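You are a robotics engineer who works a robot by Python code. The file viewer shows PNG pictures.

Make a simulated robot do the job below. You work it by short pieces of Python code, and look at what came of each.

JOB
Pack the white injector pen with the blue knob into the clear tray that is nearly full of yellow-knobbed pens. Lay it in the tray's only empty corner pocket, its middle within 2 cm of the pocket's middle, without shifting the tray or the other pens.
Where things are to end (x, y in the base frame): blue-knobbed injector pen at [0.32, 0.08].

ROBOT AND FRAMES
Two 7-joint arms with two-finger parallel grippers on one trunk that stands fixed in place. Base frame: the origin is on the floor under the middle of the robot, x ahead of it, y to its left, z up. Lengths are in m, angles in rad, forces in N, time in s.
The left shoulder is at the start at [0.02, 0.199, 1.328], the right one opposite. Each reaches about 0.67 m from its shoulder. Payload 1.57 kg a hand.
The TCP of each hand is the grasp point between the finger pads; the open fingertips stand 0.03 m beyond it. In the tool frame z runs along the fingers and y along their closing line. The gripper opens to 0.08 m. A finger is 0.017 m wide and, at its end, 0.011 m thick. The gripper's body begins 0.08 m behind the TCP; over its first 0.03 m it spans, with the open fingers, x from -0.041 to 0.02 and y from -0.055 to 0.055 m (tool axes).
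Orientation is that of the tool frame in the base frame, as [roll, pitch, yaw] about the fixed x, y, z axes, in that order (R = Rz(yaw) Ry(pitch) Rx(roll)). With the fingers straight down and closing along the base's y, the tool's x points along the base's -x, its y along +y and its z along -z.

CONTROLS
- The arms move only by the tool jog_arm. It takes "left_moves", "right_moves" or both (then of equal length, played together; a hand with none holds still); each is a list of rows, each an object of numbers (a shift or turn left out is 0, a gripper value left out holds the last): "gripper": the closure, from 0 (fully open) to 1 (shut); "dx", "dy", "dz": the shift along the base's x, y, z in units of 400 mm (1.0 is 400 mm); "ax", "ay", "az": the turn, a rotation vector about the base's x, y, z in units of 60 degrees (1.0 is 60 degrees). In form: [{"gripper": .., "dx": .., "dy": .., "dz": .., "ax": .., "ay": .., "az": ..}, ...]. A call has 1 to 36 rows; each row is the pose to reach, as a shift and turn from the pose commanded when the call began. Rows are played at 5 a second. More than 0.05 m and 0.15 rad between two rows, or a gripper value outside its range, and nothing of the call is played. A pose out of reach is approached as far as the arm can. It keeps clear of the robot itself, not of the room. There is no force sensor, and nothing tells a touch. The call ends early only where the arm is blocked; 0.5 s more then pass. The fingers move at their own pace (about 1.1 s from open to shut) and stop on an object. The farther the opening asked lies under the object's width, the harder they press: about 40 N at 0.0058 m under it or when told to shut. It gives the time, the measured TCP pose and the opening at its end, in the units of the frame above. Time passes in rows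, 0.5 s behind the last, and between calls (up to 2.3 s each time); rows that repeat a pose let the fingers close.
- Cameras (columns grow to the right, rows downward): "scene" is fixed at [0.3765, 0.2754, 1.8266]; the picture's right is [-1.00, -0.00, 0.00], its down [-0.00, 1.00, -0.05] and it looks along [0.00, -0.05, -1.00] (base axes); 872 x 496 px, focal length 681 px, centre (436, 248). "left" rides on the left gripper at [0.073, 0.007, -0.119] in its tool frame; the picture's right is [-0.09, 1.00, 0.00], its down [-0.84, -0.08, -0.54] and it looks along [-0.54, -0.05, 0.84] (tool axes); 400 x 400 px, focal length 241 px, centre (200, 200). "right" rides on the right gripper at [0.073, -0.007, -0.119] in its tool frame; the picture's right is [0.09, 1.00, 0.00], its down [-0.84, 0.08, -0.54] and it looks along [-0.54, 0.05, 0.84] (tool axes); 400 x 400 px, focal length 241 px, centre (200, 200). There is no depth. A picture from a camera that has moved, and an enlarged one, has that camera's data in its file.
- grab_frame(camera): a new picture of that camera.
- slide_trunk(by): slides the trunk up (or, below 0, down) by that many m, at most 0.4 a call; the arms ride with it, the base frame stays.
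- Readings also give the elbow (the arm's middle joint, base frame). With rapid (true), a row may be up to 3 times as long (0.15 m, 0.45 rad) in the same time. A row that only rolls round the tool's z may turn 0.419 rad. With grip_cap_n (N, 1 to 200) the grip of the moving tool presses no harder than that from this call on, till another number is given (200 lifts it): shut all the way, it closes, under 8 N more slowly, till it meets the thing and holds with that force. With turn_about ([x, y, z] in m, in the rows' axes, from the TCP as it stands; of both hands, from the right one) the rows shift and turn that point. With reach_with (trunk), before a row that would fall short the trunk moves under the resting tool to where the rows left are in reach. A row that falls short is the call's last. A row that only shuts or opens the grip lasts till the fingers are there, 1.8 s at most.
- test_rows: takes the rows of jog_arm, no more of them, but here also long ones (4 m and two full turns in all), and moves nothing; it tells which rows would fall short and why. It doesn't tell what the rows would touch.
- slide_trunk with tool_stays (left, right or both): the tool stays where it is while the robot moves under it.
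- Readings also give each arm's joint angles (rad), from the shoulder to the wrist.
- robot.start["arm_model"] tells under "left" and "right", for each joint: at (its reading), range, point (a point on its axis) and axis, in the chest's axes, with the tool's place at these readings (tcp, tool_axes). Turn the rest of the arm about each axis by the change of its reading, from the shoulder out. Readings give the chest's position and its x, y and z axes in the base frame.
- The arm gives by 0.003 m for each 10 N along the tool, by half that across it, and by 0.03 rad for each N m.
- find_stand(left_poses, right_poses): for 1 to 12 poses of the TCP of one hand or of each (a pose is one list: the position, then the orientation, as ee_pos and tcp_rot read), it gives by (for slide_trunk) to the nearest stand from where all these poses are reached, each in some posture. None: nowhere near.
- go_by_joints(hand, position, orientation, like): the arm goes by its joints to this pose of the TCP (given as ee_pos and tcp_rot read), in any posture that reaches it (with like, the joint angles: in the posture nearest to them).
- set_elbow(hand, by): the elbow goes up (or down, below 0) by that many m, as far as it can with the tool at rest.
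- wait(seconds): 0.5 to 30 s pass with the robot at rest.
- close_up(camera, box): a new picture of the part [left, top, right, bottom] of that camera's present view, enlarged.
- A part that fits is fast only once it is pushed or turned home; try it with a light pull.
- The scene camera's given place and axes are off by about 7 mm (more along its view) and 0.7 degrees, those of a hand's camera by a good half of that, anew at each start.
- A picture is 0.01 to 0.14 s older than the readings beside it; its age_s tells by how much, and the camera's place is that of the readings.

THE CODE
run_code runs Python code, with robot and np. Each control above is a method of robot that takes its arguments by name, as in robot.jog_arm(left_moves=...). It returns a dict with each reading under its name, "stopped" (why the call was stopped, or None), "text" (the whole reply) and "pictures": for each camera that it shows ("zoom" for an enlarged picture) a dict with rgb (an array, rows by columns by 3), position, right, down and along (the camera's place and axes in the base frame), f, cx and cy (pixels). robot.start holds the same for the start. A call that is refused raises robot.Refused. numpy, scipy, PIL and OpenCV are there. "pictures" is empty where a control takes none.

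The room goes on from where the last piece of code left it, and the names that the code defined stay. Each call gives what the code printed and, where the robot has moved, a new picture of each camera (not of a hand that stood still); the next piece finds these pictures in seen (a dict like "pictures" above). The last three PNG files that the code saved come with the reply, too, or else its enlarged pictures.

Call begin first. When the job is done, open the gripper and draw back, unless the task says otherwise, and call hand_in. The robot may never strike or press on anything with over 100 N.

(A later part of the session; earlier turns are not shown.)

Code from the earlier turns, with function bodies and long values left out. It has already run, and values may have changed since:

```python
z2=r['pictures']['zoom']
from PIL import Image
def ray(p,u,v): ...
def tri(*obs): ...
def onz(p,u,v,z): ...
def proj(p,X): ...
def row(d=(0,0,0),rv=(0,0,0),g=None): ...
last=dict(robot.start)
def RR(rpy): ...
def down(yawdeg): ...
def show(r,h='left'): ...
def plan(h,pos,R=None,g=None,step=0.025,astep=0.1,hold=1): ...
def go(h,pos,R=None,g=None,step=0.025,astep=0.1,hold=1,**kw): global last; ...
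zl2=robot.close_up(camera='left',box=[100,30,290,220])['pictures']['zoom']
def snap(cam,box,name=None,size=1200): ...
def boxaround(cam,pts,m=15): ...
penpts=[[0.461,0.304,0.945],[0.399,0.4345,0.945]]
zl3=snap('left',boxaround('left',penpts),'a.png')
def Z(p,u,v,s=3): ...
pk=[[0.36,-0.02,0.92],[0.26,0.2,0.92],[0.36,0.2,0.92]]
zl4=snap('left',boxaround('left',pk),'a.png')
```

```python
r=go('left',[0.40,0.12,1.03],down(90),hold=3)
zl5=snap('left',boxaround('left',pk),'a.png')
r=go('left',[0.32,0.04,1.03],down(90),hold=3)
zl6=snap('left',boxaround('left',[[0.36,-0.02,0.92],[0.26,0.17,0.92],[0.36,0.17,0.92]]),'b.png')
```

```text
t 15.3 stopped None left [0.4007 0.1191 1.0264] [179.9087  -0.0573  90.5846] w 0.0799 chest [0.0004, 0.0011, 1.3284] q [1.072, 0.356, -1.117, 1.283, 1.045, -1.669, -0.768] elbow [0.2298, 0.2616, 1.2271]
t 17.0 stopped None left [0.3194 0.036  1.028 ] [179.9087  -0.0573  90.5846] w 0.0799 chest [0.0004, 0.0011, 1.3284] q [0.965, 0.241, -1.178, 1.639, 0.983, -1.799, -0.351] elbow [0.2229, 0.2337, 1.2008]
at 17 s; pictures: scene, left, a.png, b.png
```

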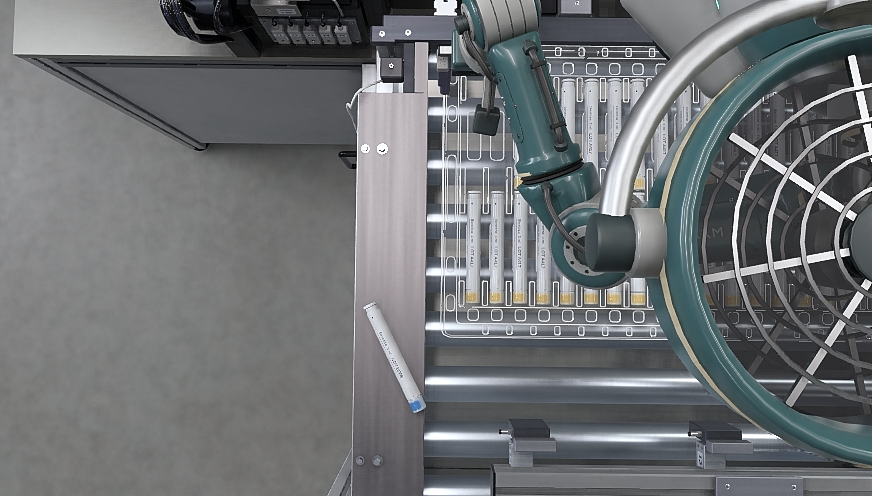

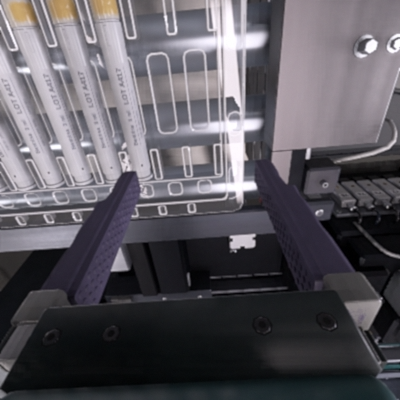

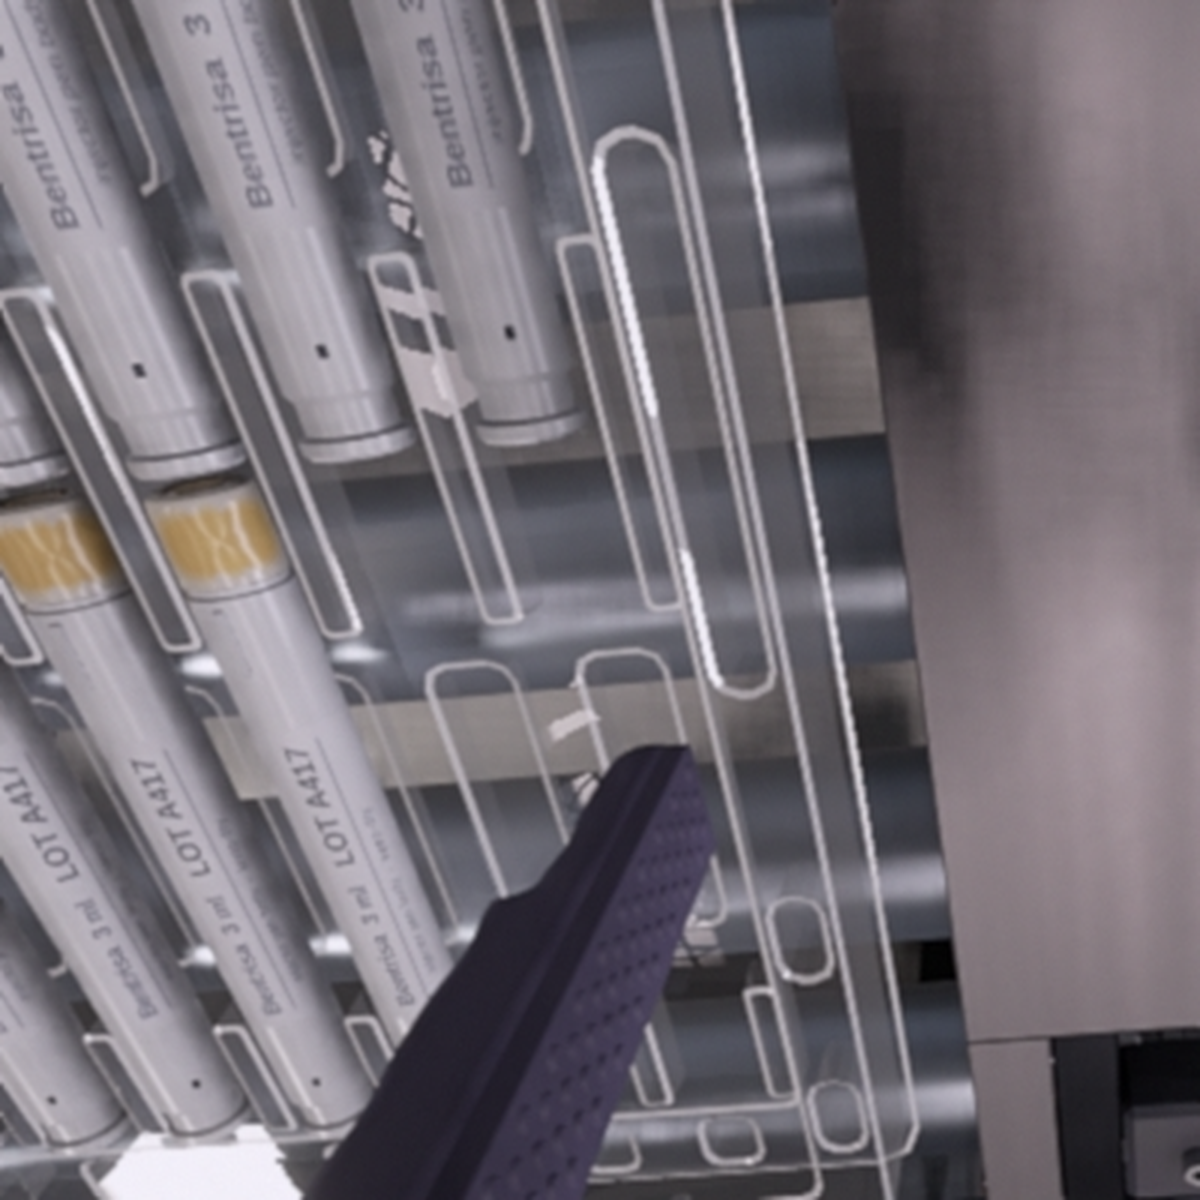

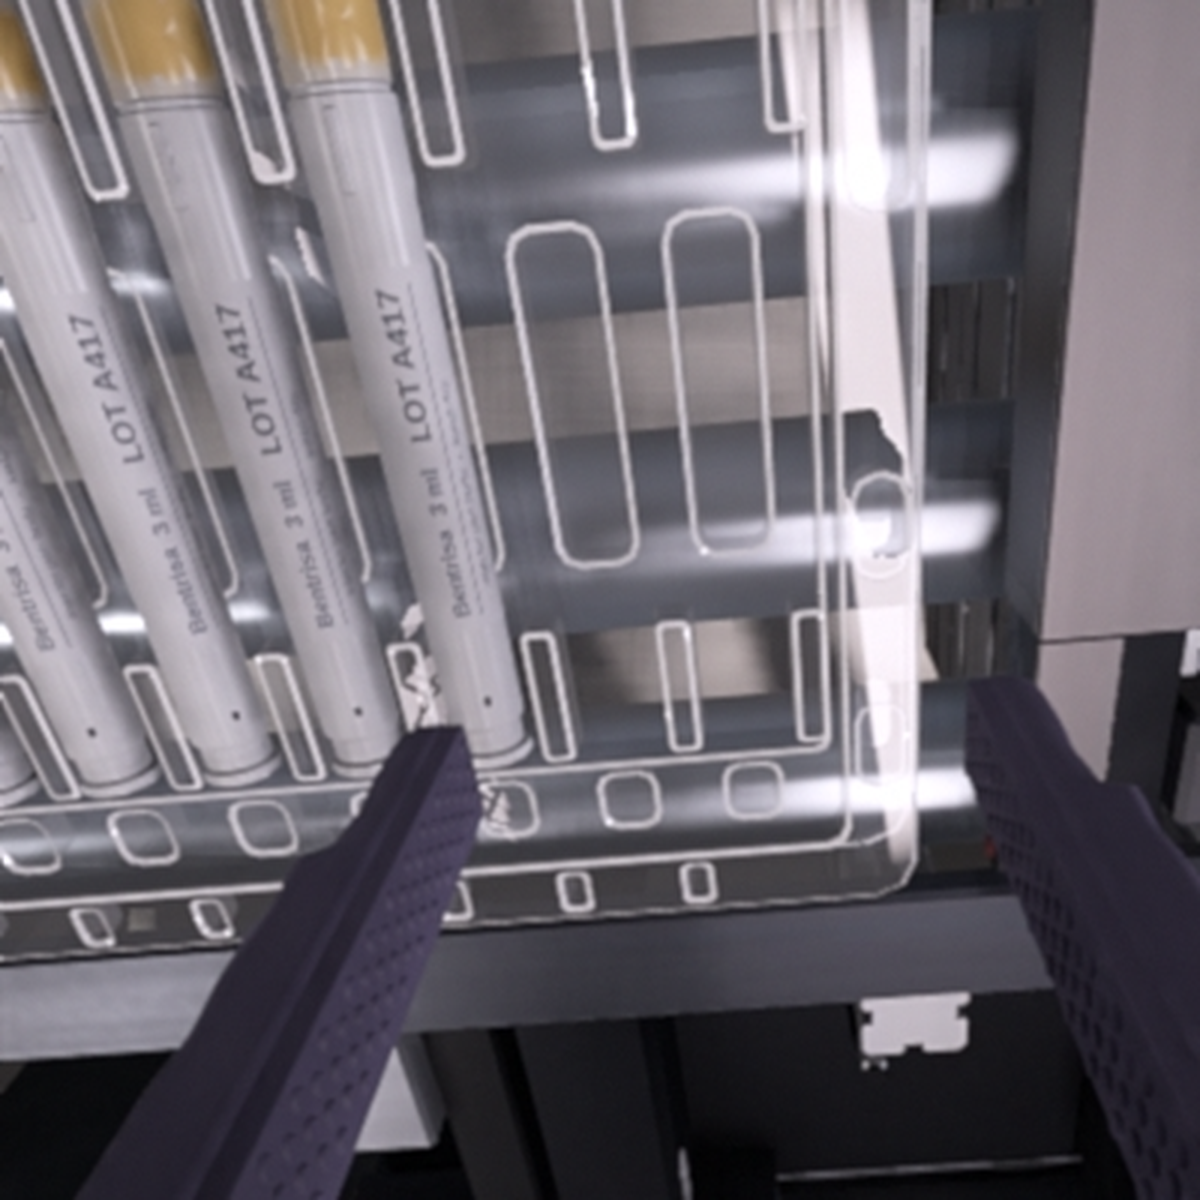

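```python
F={'dot c0 row2':[(711,333),(510,332),None],
'dot c1 row2':[(522,352),(322,351),None],
'dot c2 row2':[(338,371),(139,370),None],
'dot c2 row1':[(499,1074),(316,1081),(488,701)],
'dot c3 row1':[(372,1082),(196,1084),(358,711)],
'rib1 mid +y end':[(592,259),(391,258),None],
'rib1 mid -y end':[(634,623),(503,621),(615,147)],
'rib0 mid +y end':[(781,242),(579,240),None],
'rib0 mid -y end':[(797,608),(664,607),(787,127)],
'rib2 mid -y end':[(474,637),(343,634),(444,163)],
'rib0 end +y':[(815,991),(759,990),(807,614)],
'rib0 end -y':[(818,1096),(782,1096),(813,740)],
'rib1 end +y':[(681,1001),None,(673,624)],
'rib1 end -y':[(693,1103),(658,1103),(686,749)],
'slot0 +y':[(721,654),(621,651),(709,211)],
'slot0 -y':[(742,930),None,(734,549)],
'slot1 +y':[(570,666),(470,663),(553,226)],
'slot1 -y':[(610,939),None,(598,566)],
'rim long +y':[(882,130),(632,130),None],
'rim long -y':[(884,694),(746,696),(875,205)],
'rim oval':[(884,940),(800,940),(878,524)],
'rim oval2':[(887,1115),(838,1116),(880,745)],
'end sq':[(759,1140),(731,1141),(752,790)],
'rail corner':[(1037,1041),(971,1043),(1042,639)],
}
for k,v in F.items():
    obs=[Z(p,*uv) for p,uv in zip((zl4,zl5,zl6),v) if uv]
    X,e=tri(*obs);print(k,X,np.round(np.array(e)*1000,1))
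# fingertips in the tool frame
def toolcam(p,r):
    R=RR(r['left_tcp_rot']).as_matrix();t=np.array(r['left_ee_pos'])
    return dict(position=R.T@(p['position']-t),right=R.T@p['right'],down=R.T@p['down'],along=R.T@p['along'],f=p['f'],cx=p['cx'],cy=p['cy'])
tc=toolcam(zl6,last);print(tc)
for uv in [(464,728),(481,795),(970,682),(966,757)]:
    o,d=ray(tc,uv[0]/3,uv[1]/3)
    print(uv,o+d*(0.03-o[2])/d[2], o+d*(np.sign(d[1])*0.04-o[1])/d[1])
```

```text
dot c0 row2 [0.3252 0.1683 0.931 ] [0. 0.]
dot c1 row2 [0.294  0.1681 0.9312] [0. 0.]
dot c2 row2 [0.2632 0.1678 0.9314] [0. 0.]
dot c2 row1 [0.2709 0.0435 0.9707] [4.8 8.2 9.2]
dot c3 row1 [0.2444 0.0413 0.9667] [4.1 8.4 8.7]
rib1 mid +y end [0.3066 0.1799 0.9239] [0.1 0.1]
rib1 mid -y end [0.306  0.1189 0.9246] [0.2 0.2 0.4]
rib0 mid +y end [0.3376 0.1799 0.9238] [0. 0.]
rib0 mid -y end [0.337  0.1193 0.925 ] [0.3 0.2 0.5]
rib2 mid -y end [0.2751 0.119  0.925 ] [0.3 0.3 0.6]
rib0 end +y [0.3369 0.0289 0.9244] [0.4 0.4 0.8]
rib0 end -y [ 0.3367 -0.0023  0.9254] [0.2 0.4 0.5]
rib1 end +y [0.3063 0.0304 0.9269] [0.3 0.3]
rib1 end -y [ 0.3059 -0.0027  0.9245] [0.3 0.5 0.7]
slot0 +y [0.3219 0.1073 0.913 ] [0.2 0.7 0.8]
slot0 -y [0.3213 0.0439 0.9196] [0.4 0.4]
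slot1 +y [0.2911 0.1074 0.9134] [0.2 0.7 0.6]
slot1 -y [0.2902 0.0416 0.9162] [0.6 0.6]
rim long +y [0.3527 0.1938 0.935 ] [0.1 0.1]
rim long -y [0.3516 0.1061 0.9377] [0.5 0.8 1.2]
rim oval [0.3517 0.0509 0.9373] [0.3 0.9 1.2]
rim oval2 [0.3518 0.0006 0.9365] [0.4 0.6 1. ]
end sq [ 0.3214 -0.0149  0.926 ] [0.3 0.8 1. ]
rail corner [0.3848 0.0254 0.9429] [0.7 1.3 1.1]
{'position': array([ 0.0748,  0.0073, -0.1189]), 'right': array([-0.0929,  0.9956, -0.0011]), 'down': array([-0.837 , -0.0787, -0.5416]), 'along': array([-0.5393, -0.0493,  0.8407]), 'f': 340.7, 'cx': 244.5, 'cy': 282.7}
(464, 728) [ 0.0062 -0.0426  0.03  ] [ 0.0097 -0.04    0.0223]
(481, 795) [-0.0063 -0.0426  0.03  ] [-0.002  -0.04    0.0221]
(970, 682) [0.0066 0.0383 0.03  ] [0.003 0.04  0.038]
(966, 757) [-0.0067  0.0381  0.03  ] [-0.0116  0.04    0.0391]
at 17 s; pictures: none, as the robot has not moved
```

```python
def pl(p,a,b):
    o,d1=ray(*Z(p,*a));_,d2=ray(*Z(p,*b));n=np.cross(d1,d2);n/=np.linalg.norm(n);return n,n@o
def line2(l1,l2,y):
    (n1,c1),(n2,c2)=l1,l2
    return np.linalg.solve(np.array([n1,n2,[0,1,0]]),[c1,c2,y])
A5=pl(zl5,(541,0),(800,1100));B5=pl(zl5,(658,0),(880,1130));C5=pl(zl5,(727,0),(915,1120))
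A4=pl(zl4,(792,0),(830,1090));B4=pl(zl4,(822,0),(853,1150));C4=pl(zl4,(928,0),(915,1120));D4=pl(zl4,(938,0),(916,1120))
for n,a,b in [('A',A4,A5),('B4A5',B4,A5),('C4B5',C4,B5),('D4B5',D4,B5),('C4C5',C4,C5)]:
    print(n,line2(a,b,0.075))
print('rib0 edges',onz(*Z(zl4,778,580),0.9245),onz(*Z(zl4,812,580),0.9245),'rib1',onz(*Z(zl4,614,600),0.9245),onz(*Z(zl4,651,600),0.9245))
print('end wall',onz(*Z(zl6,750,752),0.925),' row2 pen end',onz(*Z(zl4,700,444),0.929))
print('dots',tri(Z(zl4,499,1074),Z(zl6,488,701)),tri(Z(zl4,372,1082),Z(zl6,358,711),Z(zl5,316,1081)))
for uv in [(970,682),(1000,677),(1030,682),(1050,708),(1080,765),(1100,785),(1135,787),(1200,880)]:
    o,d=ray(tc,uv[0]/3,uv[1]/3)
    print(uv,o+d*(0.0066-o[0])/d[0],o+d*(0.0085-o[0])/d[0])
# pen size
for a,b in [((472,290),(611,268)),((513,560),(641,545)),((560,850),(672,840)),((596,1096),(698,1088)),((451,130),(597,110))]:
    A=onz(*Z(zl2,*a),0.9565);B=onz(*Z(zl2,*b),0.9565);print((A+B)/2,np.linalg.norm(A-B))
```

```text
A [0.3403 0.075  0.9232]
B4A5 [0.3442 0.075  0.9361]
C4B5 [0.3597 0.075  0.9311]
D4B5 [0.3601 0.075  0.9329]
C4C5 [0.3639 0.075  0.9036]
rib0 edges [0.334  0.1248 0.9245] [0.3404 0.1243 0.9245] rib1 [0.303  0.1236 0.9245] [0.3099 0.123  0.9245]
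end wall [ 0.3208 -0.0041  0.925 ]  row2 pen end [0.3218 0.151  0.929 ]
dots (array([0.2632, 0.0187, 0.9345]), [0.00023905634951045424, 0.0002390563495104522]) (array([0.2328, 0.0176, 0.9328]), [0.00020722082369412385, 0.0006889036140739227, 0.000499418154283622])
(970, 682) [0.0066 0.0383 0.0301] [0.0085 0.0375 0.0259]
(1000, 677) [0.0066 0.0432 0.031 ] [0.0085 0.0422 0.0268]
(1030, 682) [0.0066 0.0472 0.0282] [0.0085 0.0461 0.0241]
(1050, 708) [0.0066 0.0478 0.0186] [0.0085 0.0467 0.0148]
(1080, 765) [0.0066 0.0472 0.001 ] [ 0.0085  0.0461 -0.0024]
(1100, 785) [ 0.0066  0.0481 -0.0046] [ 0.0085  0.047  -0.0078]
(1135, 787) [ 0.0066  0.0522 -0.0058] [ 0.0085  0.0509 -0.0089]
(1200, 880) [ 0.0066  0.0524 -0.0266] [ 0.0085  0.0511 -0.0292]
[0.398  0.4171 0.9565] 0.018066450091857002
[0.4133 0.3863 0.9565] 0.01810971931430974
[0.4334 0.3463 0.9565] 0.017569134360416412
[0.4539 0.3046 0.9565] 0.017658625200022978
[0.3906 0.4328 0.9565] 0.018010710116776928
at 17 s; pictures: none, as the robot has not moved
```

```python
r=go('left',[0.36,0.22,1.05],down(100),hold=0)
r=go('left',[0.4242,0.3696,1.05],down(116),hold=3)
za=snap('left',[90,10,300,220],'a.png');ra=last
r=go('left',[0.4242,0.3696,1.01],down(116),g=0.5,step=0.012,hold=5)
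zb=snap('left',[80,0,320,240],'b.png');rb=last
print(toolcam(za,ra),toolcam(zb,rb))
```

```text
t 19.0 stopped None left [0.3594 0.2179 1.0491] [-179.7369   -0.0573  100.3822] w 0.0799 chest [0.0004, 0.0011, 1.3284] q [0.951, 0.757, -0.967, 1.665, 1.145, -1.747, -0.654] elbow [0.1809, 0.3485, 1.2326]
t 21.2 stopped None left [0.4258 0.3647 1.0485] [179.8515   0.0573 116.4823] w 0.0799 chest [0.0004, 0.0011, 1.3284] q [1.148, 0.712, -0.916, 0.812, 1.093, -1.602, -1.122] elbow [0.2034, 0.3419, 1.2637]
t 23.1 stopped None left [0.4219 0.3677 1.0082] [179.8515   0.0573 116.4823] w 0.0401 chest [0.0004, 0.0011, 1.3284] q [1.086, 0.661, -0.918, 0.696, 1.077, -1.484, -1.178] elbow [0.2053, 0.3311, 1.2484]
{'position': array([ 0.0743,  0.0077, -0.1201]), 'right': array([-0.0931,  0.9957,  0.0014]), 'down': array([-0.8364, -0.0774, -0.5428]), 'along': array([-0.5402, -0.0516,  0.8399]), 'f': 459.1, 'cx': 209.5, 'cy': 361.9} {'position': array([ 0.0723,  0.0075, -0.118 ]), 'right': array([-0.0902,  0.9959,  0.0004]), 'down': array([-0.8369, -0.0756, -0.5421]), 'along': array([-0.5398, -0.0492,  0.8404]), 'f': 401.7, 'cx': 200.0, 'cy': 333.3}
at 23 s; pictures: scene, left, a.png, b.png
```

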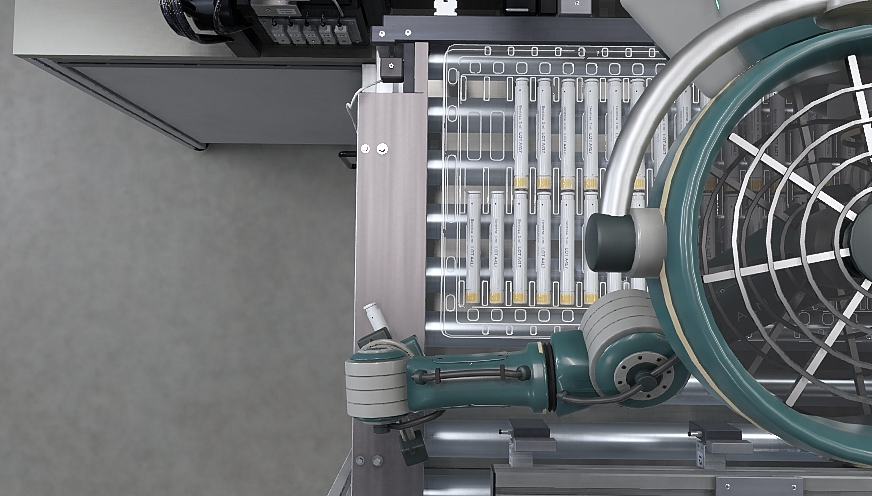

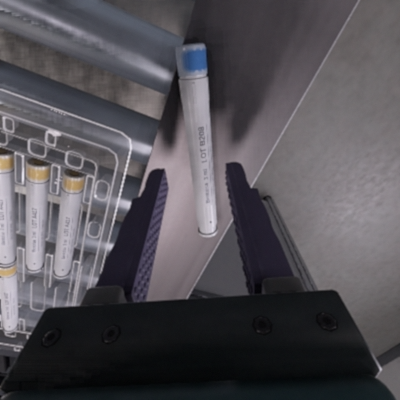

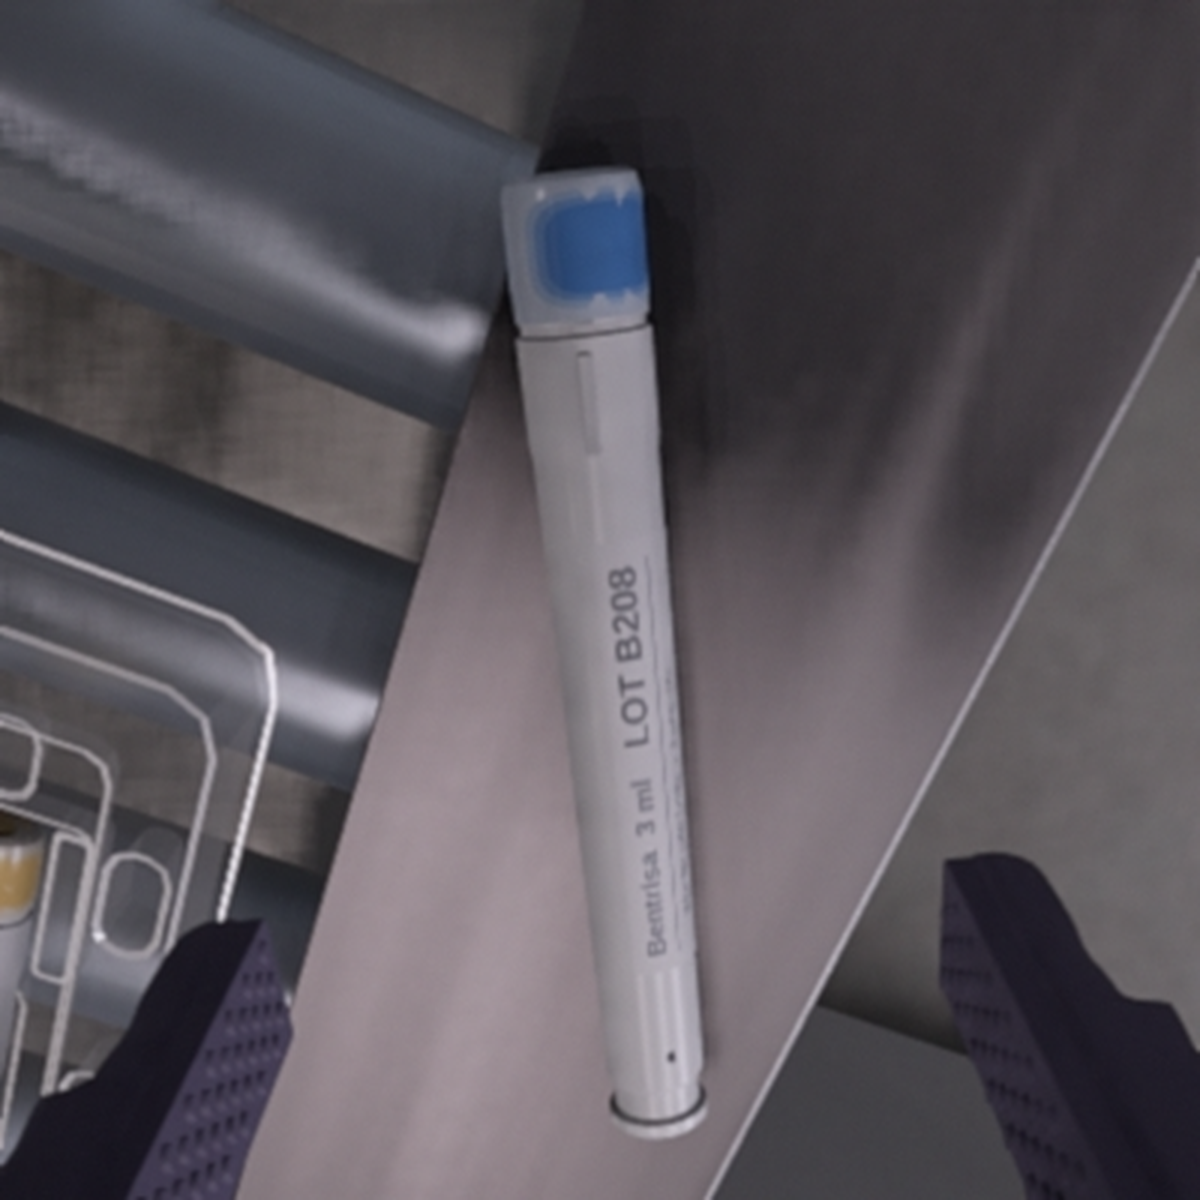

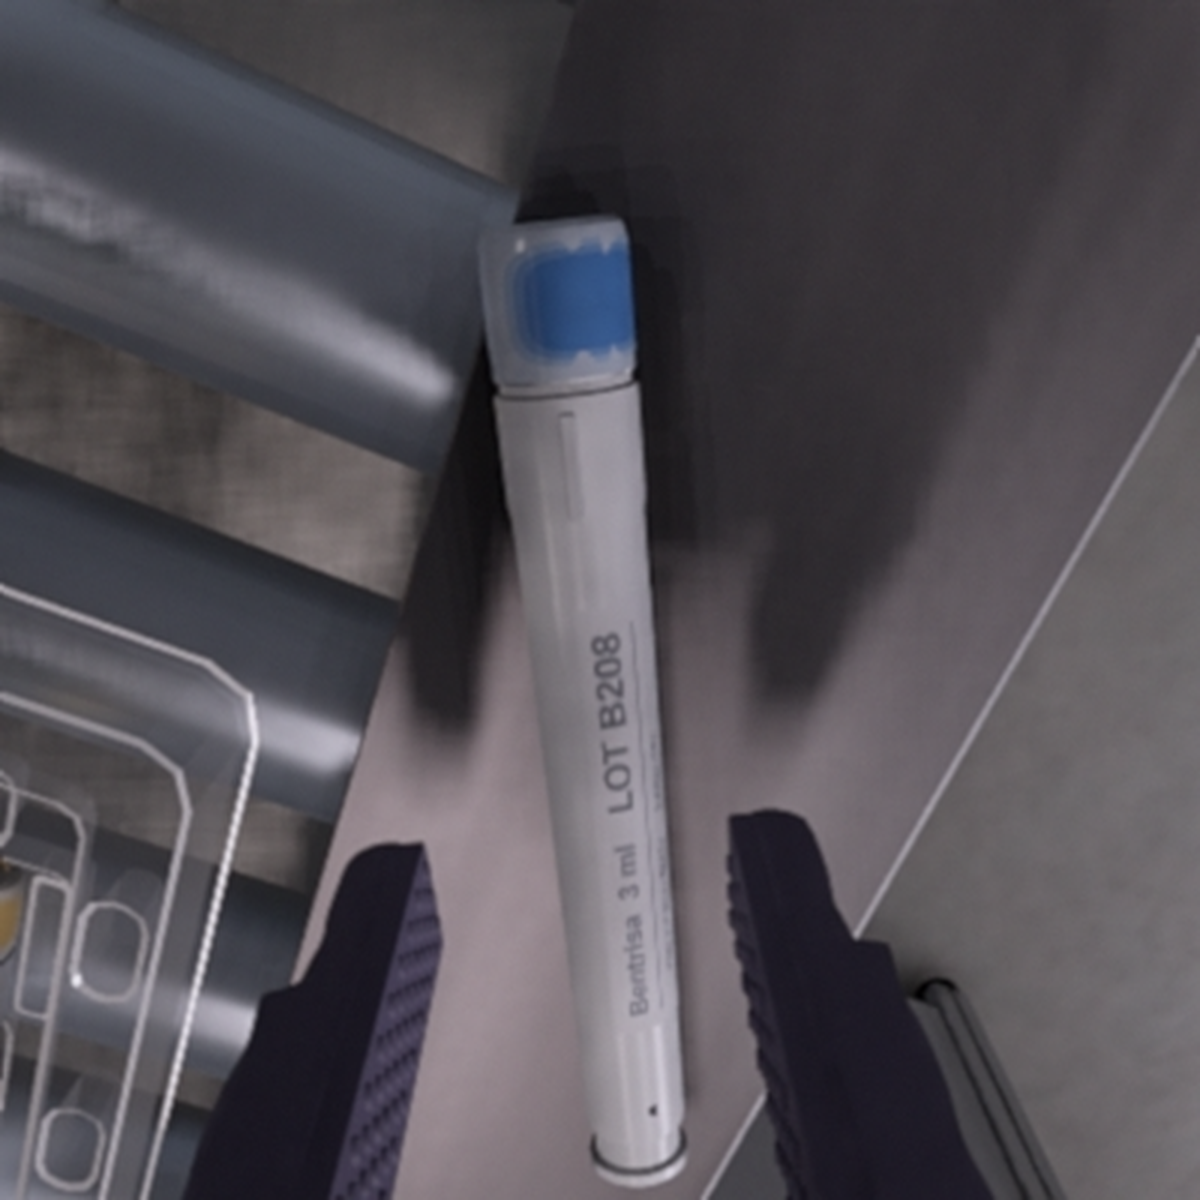

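```python
dot=[Z(zl2,658,1041),Z(zl3,587,1082),Z(za,671,1056),Z(zb,652,1110)]
rid=[Z(zl2,541,299),Z(zl3,594,311),Z(za,584,353),Z(zb,567,413)]
for o in (dot,rid):
    X,e=tri(*o);print(X,np.round(np.array(e)*1000,1))
for p,i in zip((zl2,zl3,za,zb),range(4)):
    print(p['position'],[ (round(float(np.linalg.norm(onz(*dot[i],z)-onz(*rid[i],z))),4)) for z in (0.955,0.96,0.965,0.97)],onz(*dot[i],0.963),onz(*rid[i],0.963))
def tcam(p):
    R=np.array([[-0.0915,0.9958,0],[-0.837,-0.077,-0.5421],[-0.5398,-0.0497,0.8404]])
    return dict(position=np.array([0.073,0.007,-0.119]),right=R[0],down=R[1],along=R[2],f=p['f'],cx=p['cx'],cy=p['cy'])
for p,uvs in((za,[(260,921),(945,860)]),(zb,[(422,844),(729,816)])):
    P=[onz(tcam(p),u/3,v/3,0.03) for u,v in uvs];print(P,P[1]-P[0])
for a,b in [((495,398),(639,383)),((531,650),(659,638)),((576,1000),(679,990))]:
    A=onz(*Z(zb,*a),0.954);B=onz(*Z(zb,*b),0.954);print((A+B)/2,np.linalg.norm(A-B))
```

```text
[0.4517 0.3185 0.9619] [0.9 0.2 0.7 0.6]
[0.3996 0.4158 0.9631] [0.9 0.5 0.8 0.3]
[0.4023 0.4397 1.1756] [0.1141, 0.1115, 0.1089, 0.1063] [0.4506 0.3187 0.963 ] [0.3987 0.4156 0.963 ]
[0.3362 0.4375 1.1565] [0.1138, 0.1109, 0.1081, 0.1053] [0.4512 0.319  0.963 ] [0.3996 0.4153 0.963 ]
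[0.3992 0.4346 1.1685] [0.1143, 0.1116, 0.1089, 0.1063] [0.4521 0.3191 0.963 ] [0.4003 0.4162 0.963 ]
[0.3961 0.4357 1.1261] [0.1142, 0.1109, 0.1075, 0.1042] [0.4512 0.32   0.963 ] [0.3999 0.416  0.963 ]
[array([ 0.0047, -0.0435,  0.03  ]), array([0.0051, 0.0377, 0.03  ])] [0.0004 0.0813 0.    ]
[array([ 0.0046, -0.0236,  0.03  ]), array([0.0049, 0.0181, 0.03  ])] [0.0003 0.0417 0.    ]
[0.3991 0.4173 0.954 ] 0.01855623736903161
[0.4142 0.3883 0.954 ] 0.018356870209179456
[0.4408 0.3349 0.954 ] 0.017555312663184976
at 23 s; pictures: none, as the robot has not moved
```

```python
r=go('left',[0.4270,0.3722,0.992],down(116.2),step=0.006,hold=4)
zc=snap('left',[80,20,320,260],'a.png');rc=last
def camtcp(p,r):
    return p['position']-RR(r['left_tcp_rot']).apply([0.0735,0.0073,-0.119])
print(camtcp(zc,rc))
```

```text
t 24.8 stopped None left [0.4266 0.3716 0.9909] [179.8515   0.0573 116.4823] w 0.0401 chest [0.0004, 0.0011, 1.3284] q [1.108, 0.583, -0.923, 0.501, 1.063, -1.407, -1.274] elbow [0.2174, 0.3115, 1.2498]
[0.4261 0.3703 0.9895]
at 25 s; pictures: scene, left, a.png
```

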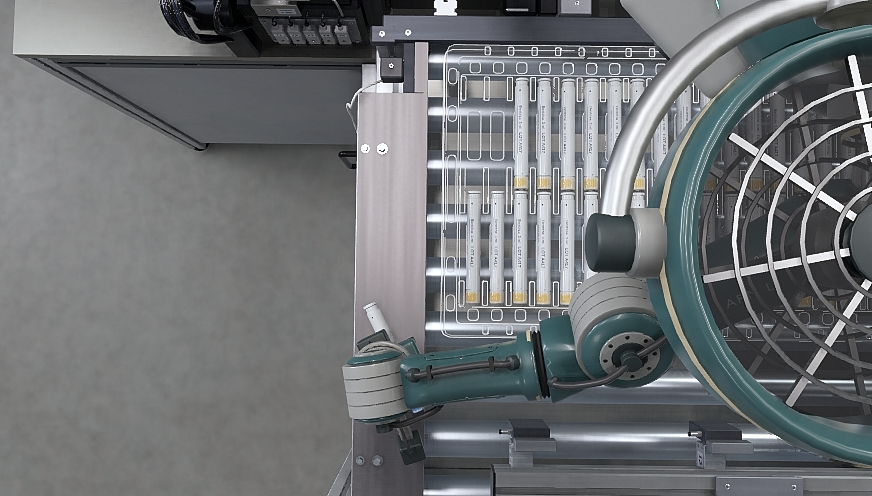

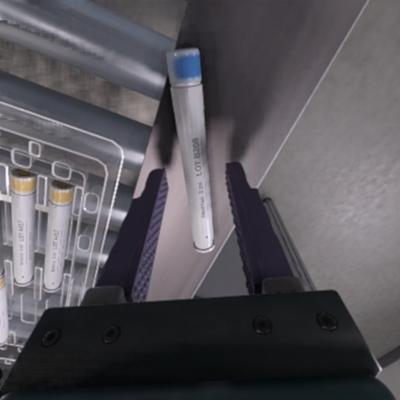

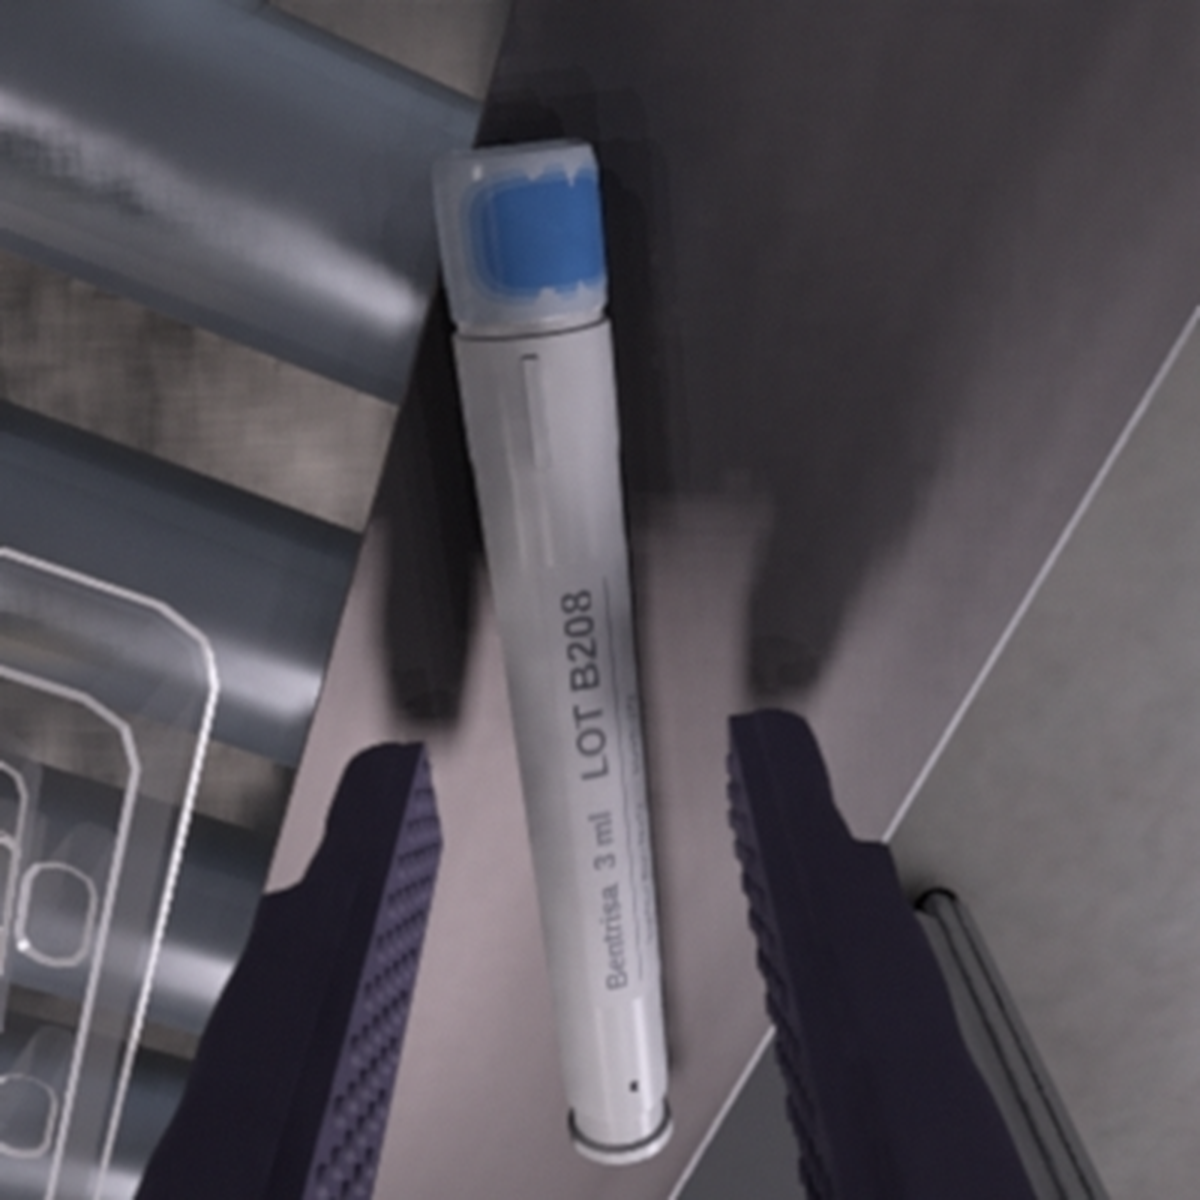

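```python
def onx(p,u,v,x):
    o,d=ray(p,u,v);return o+d*(x-o[0])/d[0]
t=tcam(zc)
print('tip far corner',onz(t,443/3,830/3,0.03),onz(t,727/3,790/3,0.03), 'near',onz(t,422/3,743/3,0.03),onz(t,729/3,716/3,0.03))
for p,uvs in((zc,[(455,722),(755,698)]),(zb,[(465,735),(760,715)])):
    for u,v in uvs:
        P=onx(tcam(p),u/3,v/3,-0.008);print(P,'gap',(P[2]-0.03)/2)
dot.append(Z(zc,634,1086));rid.append(Z(zc,529,357))
for o in (dot,rid):
    X,e=tri(*o);print(X,np.round(np.array(e)*1000,1))
for a,b in [((454,337),(610,319)),((503,620),(636,605)),((550,980),(660,970))]:
    A=onz(t,a[0]/3,a[1]/3,0.037);B=onz(t,b[0]/3,b[1]/3,0.037);print((A+B)/2,np.linalg.norm(A-B))
print(onz(t,512/3,146/3,0.037),onz(t,622/3,1135/3,0.037))
Image.fromarray(zc['rgb'][180:300,100:320]).resize((1320,720),Image.BICUBIC).point(lambda x:min(255,x*2)).save('a.png')
```

```text
tip far corner [-0.0089 -0.0229  0.03  ] [-0.0062  0.0174  0.03  ] near [ 0.0048 -0.0235  0.03  ] [0.0049 0.0181 0.03  ]
[-0.008  -0.0246  0.065 ] gap 0.01751055045567164
[-0.008   0.025   0.0644] gap 0.01720697105379694
[-0.008  -0.0268  0.1059] gap 0.037960401456462387
[-0.008   0.03    0.1026] gap 0.03628729813761544
[0.4523 0.3178 0.9605] [1.2 0.4 0.5 0.3 0.8]
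[0.3998 0.4157 0.9625] [1.1 0.5 0.6 0.2 0.6]
[ 0.0535 -0.0029  0.037 ] 0.018557324382153254
[ 0.0187 -0.0021  0.037 ] 0.017902544006722473
[-0.0415 -0.0028  0.037 ] 0.017760012118763317
[ 0.0718 -0.0028  0.037 ] [-0.0766 -0.0029  0.037 ]
at 25 s; pictures: a.png
```

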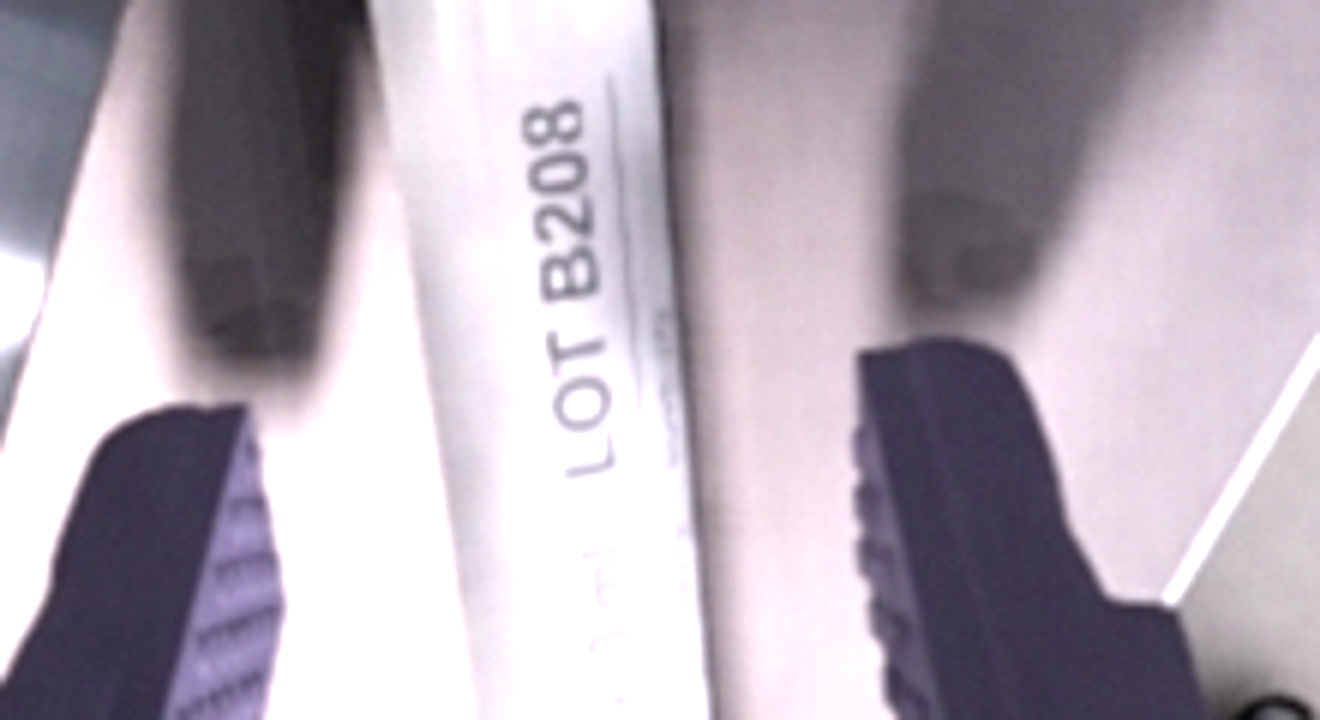

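```python
r=go('left',[0.4270,0.3722,0.979],down(116.2),step=0.004,hold=4)
zd=snap('left',[80,20,320,260],'a.png');rd=last
print(camtcp(zd,rd))
```

```text
t 26.7 stopped None left [0.4249 0.3704 0.9782] [179.8515   0.0573 116.4823] w 0.0401 chest [0.0002, 0.0001, 1.3307] q [1.124, 0.496, -0.834, 0.312, 0.976, -1.344, -1.37] elbow [0.2275, 0.2958, 1.25]
[0.4258 0.371  0.9775]
at 27 s; pictures: scene, left, a.png
```

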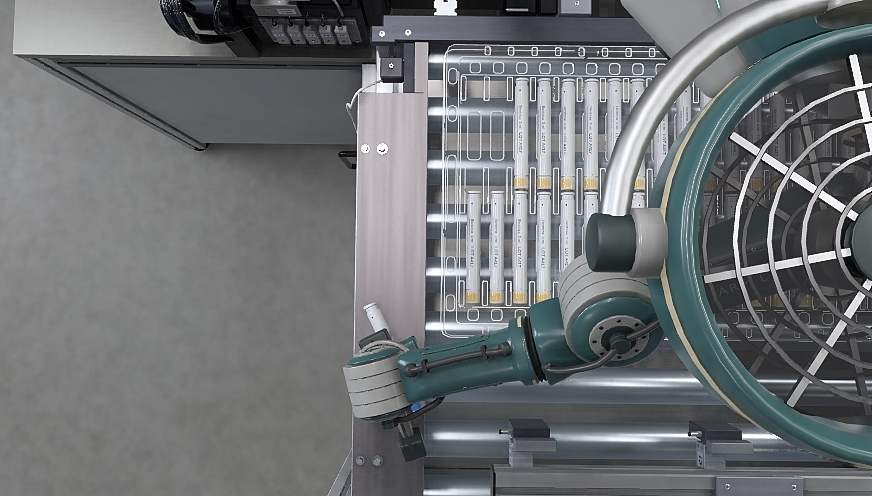

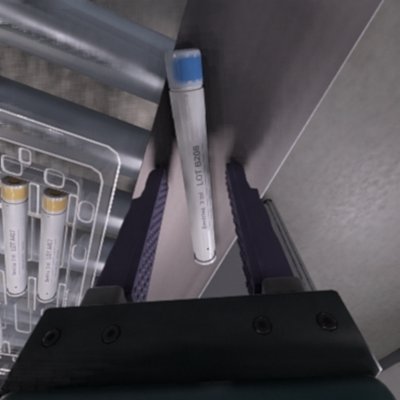

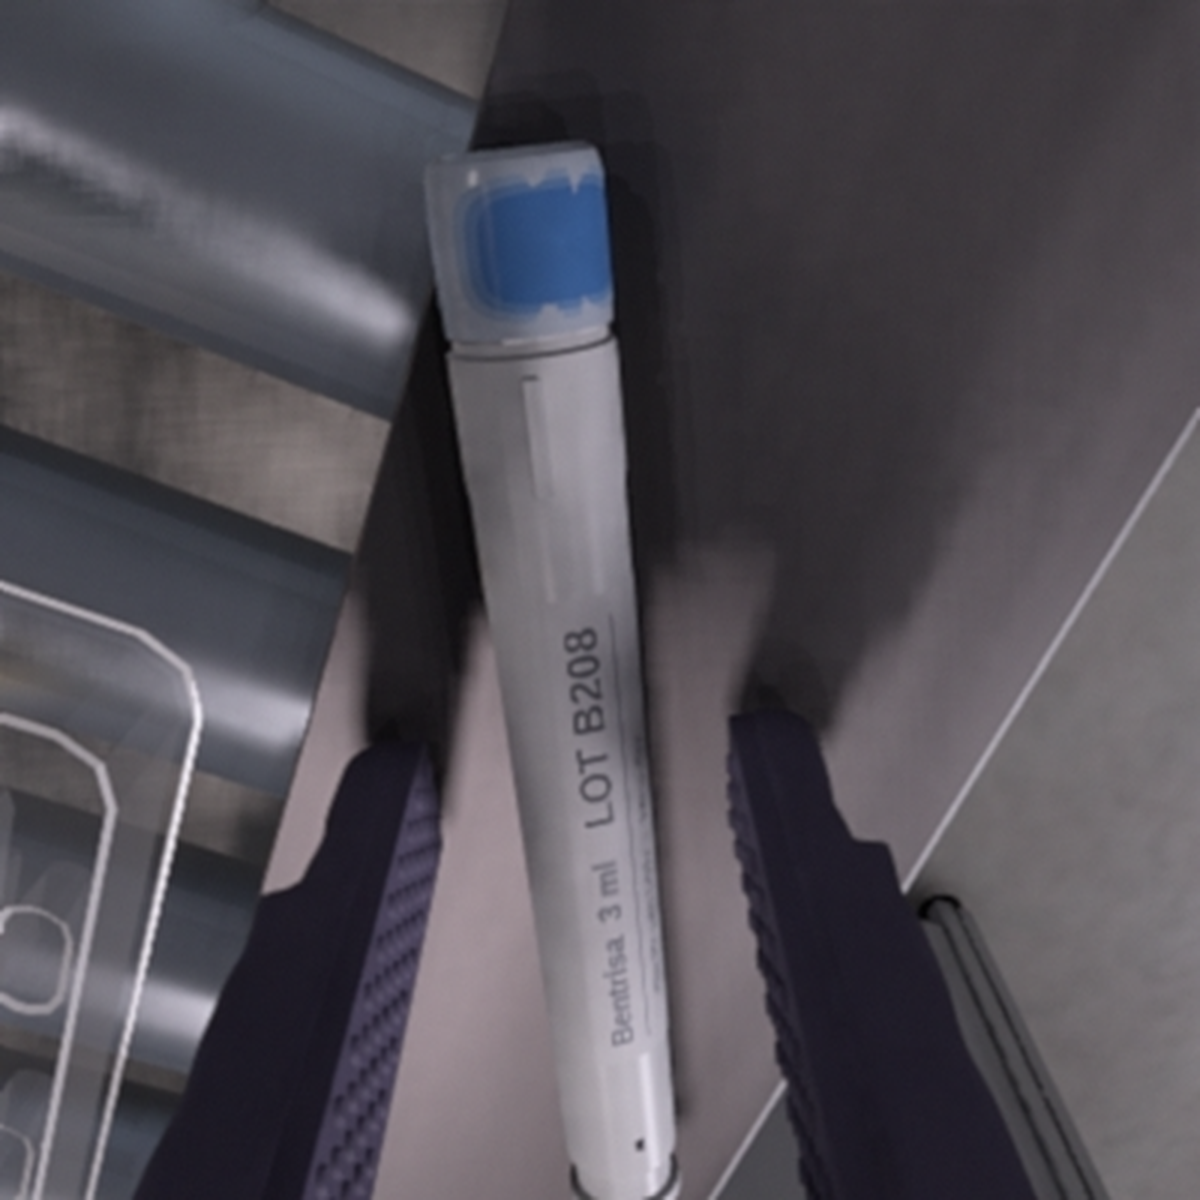

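```python
r=robot.jog_arm(left_moves=[row(g=1.0)]*4,grip_cap_n=15);last=r;show(r)
ze=snap('left',[70,20,330,280],'a.png');re_=last
```

```text
t 29.8 stopped None left [0.4249 0.3704 0.9782] [179.8515   0.0573 116.4823] w 0.0179 chest [0.0002, 0.0001, 1.3307] q [1.124, 0.496, -0.834, 0.312, 0.976, -1.344, -1.37] elbow [0.2275, 0.2958, 1.25]
at 30 s; pictures: scene, left, a.png
```

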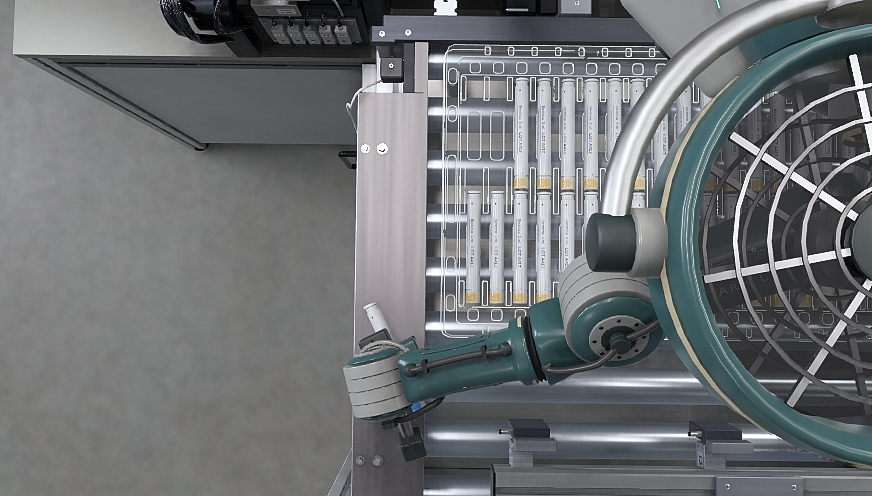

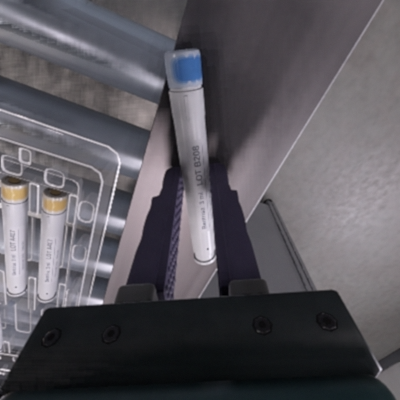

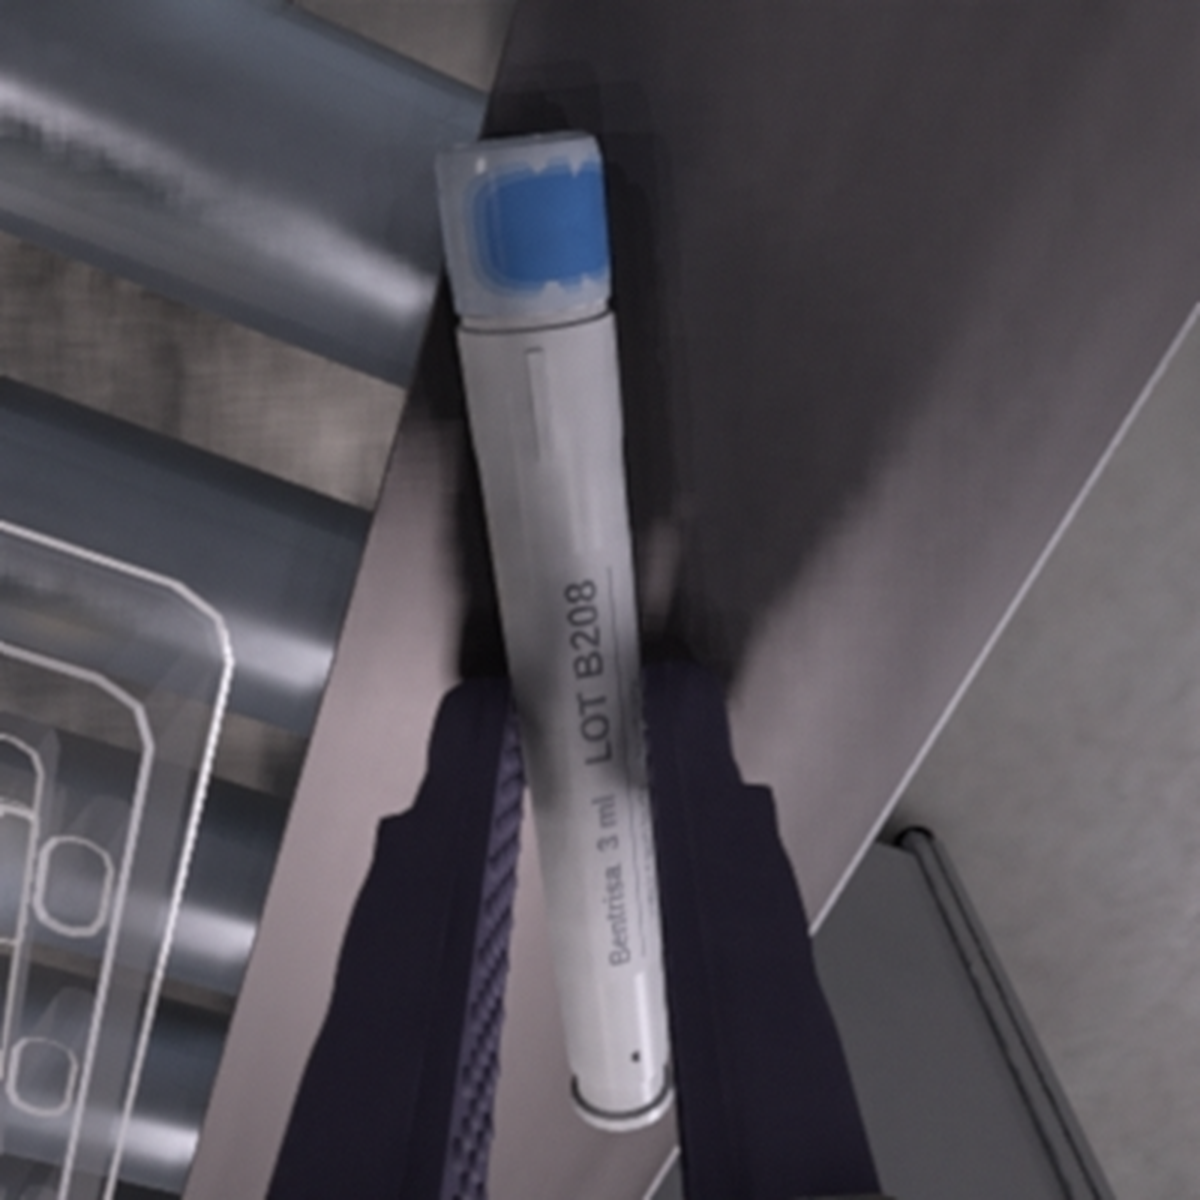

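```python
r=go('left',[0.4270,0.3722,1.025],down(116.2),step=0.008,hold=2)
zf=snap('left',[70,20,330,280],'a.png');rf=last
```

```text
t 32.0 stopped None left [0.4259 0.3728 1.0228] [179.966    0.0573 116.4823] w 0.0179 chest [0.0002, 0.0001, 1.3307] q [1.093, 0.646, -0.81, 0.682, 0.986, -1.543, -1.21] elbow [0.2129, 0.3298, 1.2509]
at 32 s; pictures: scene, left, a.png
```

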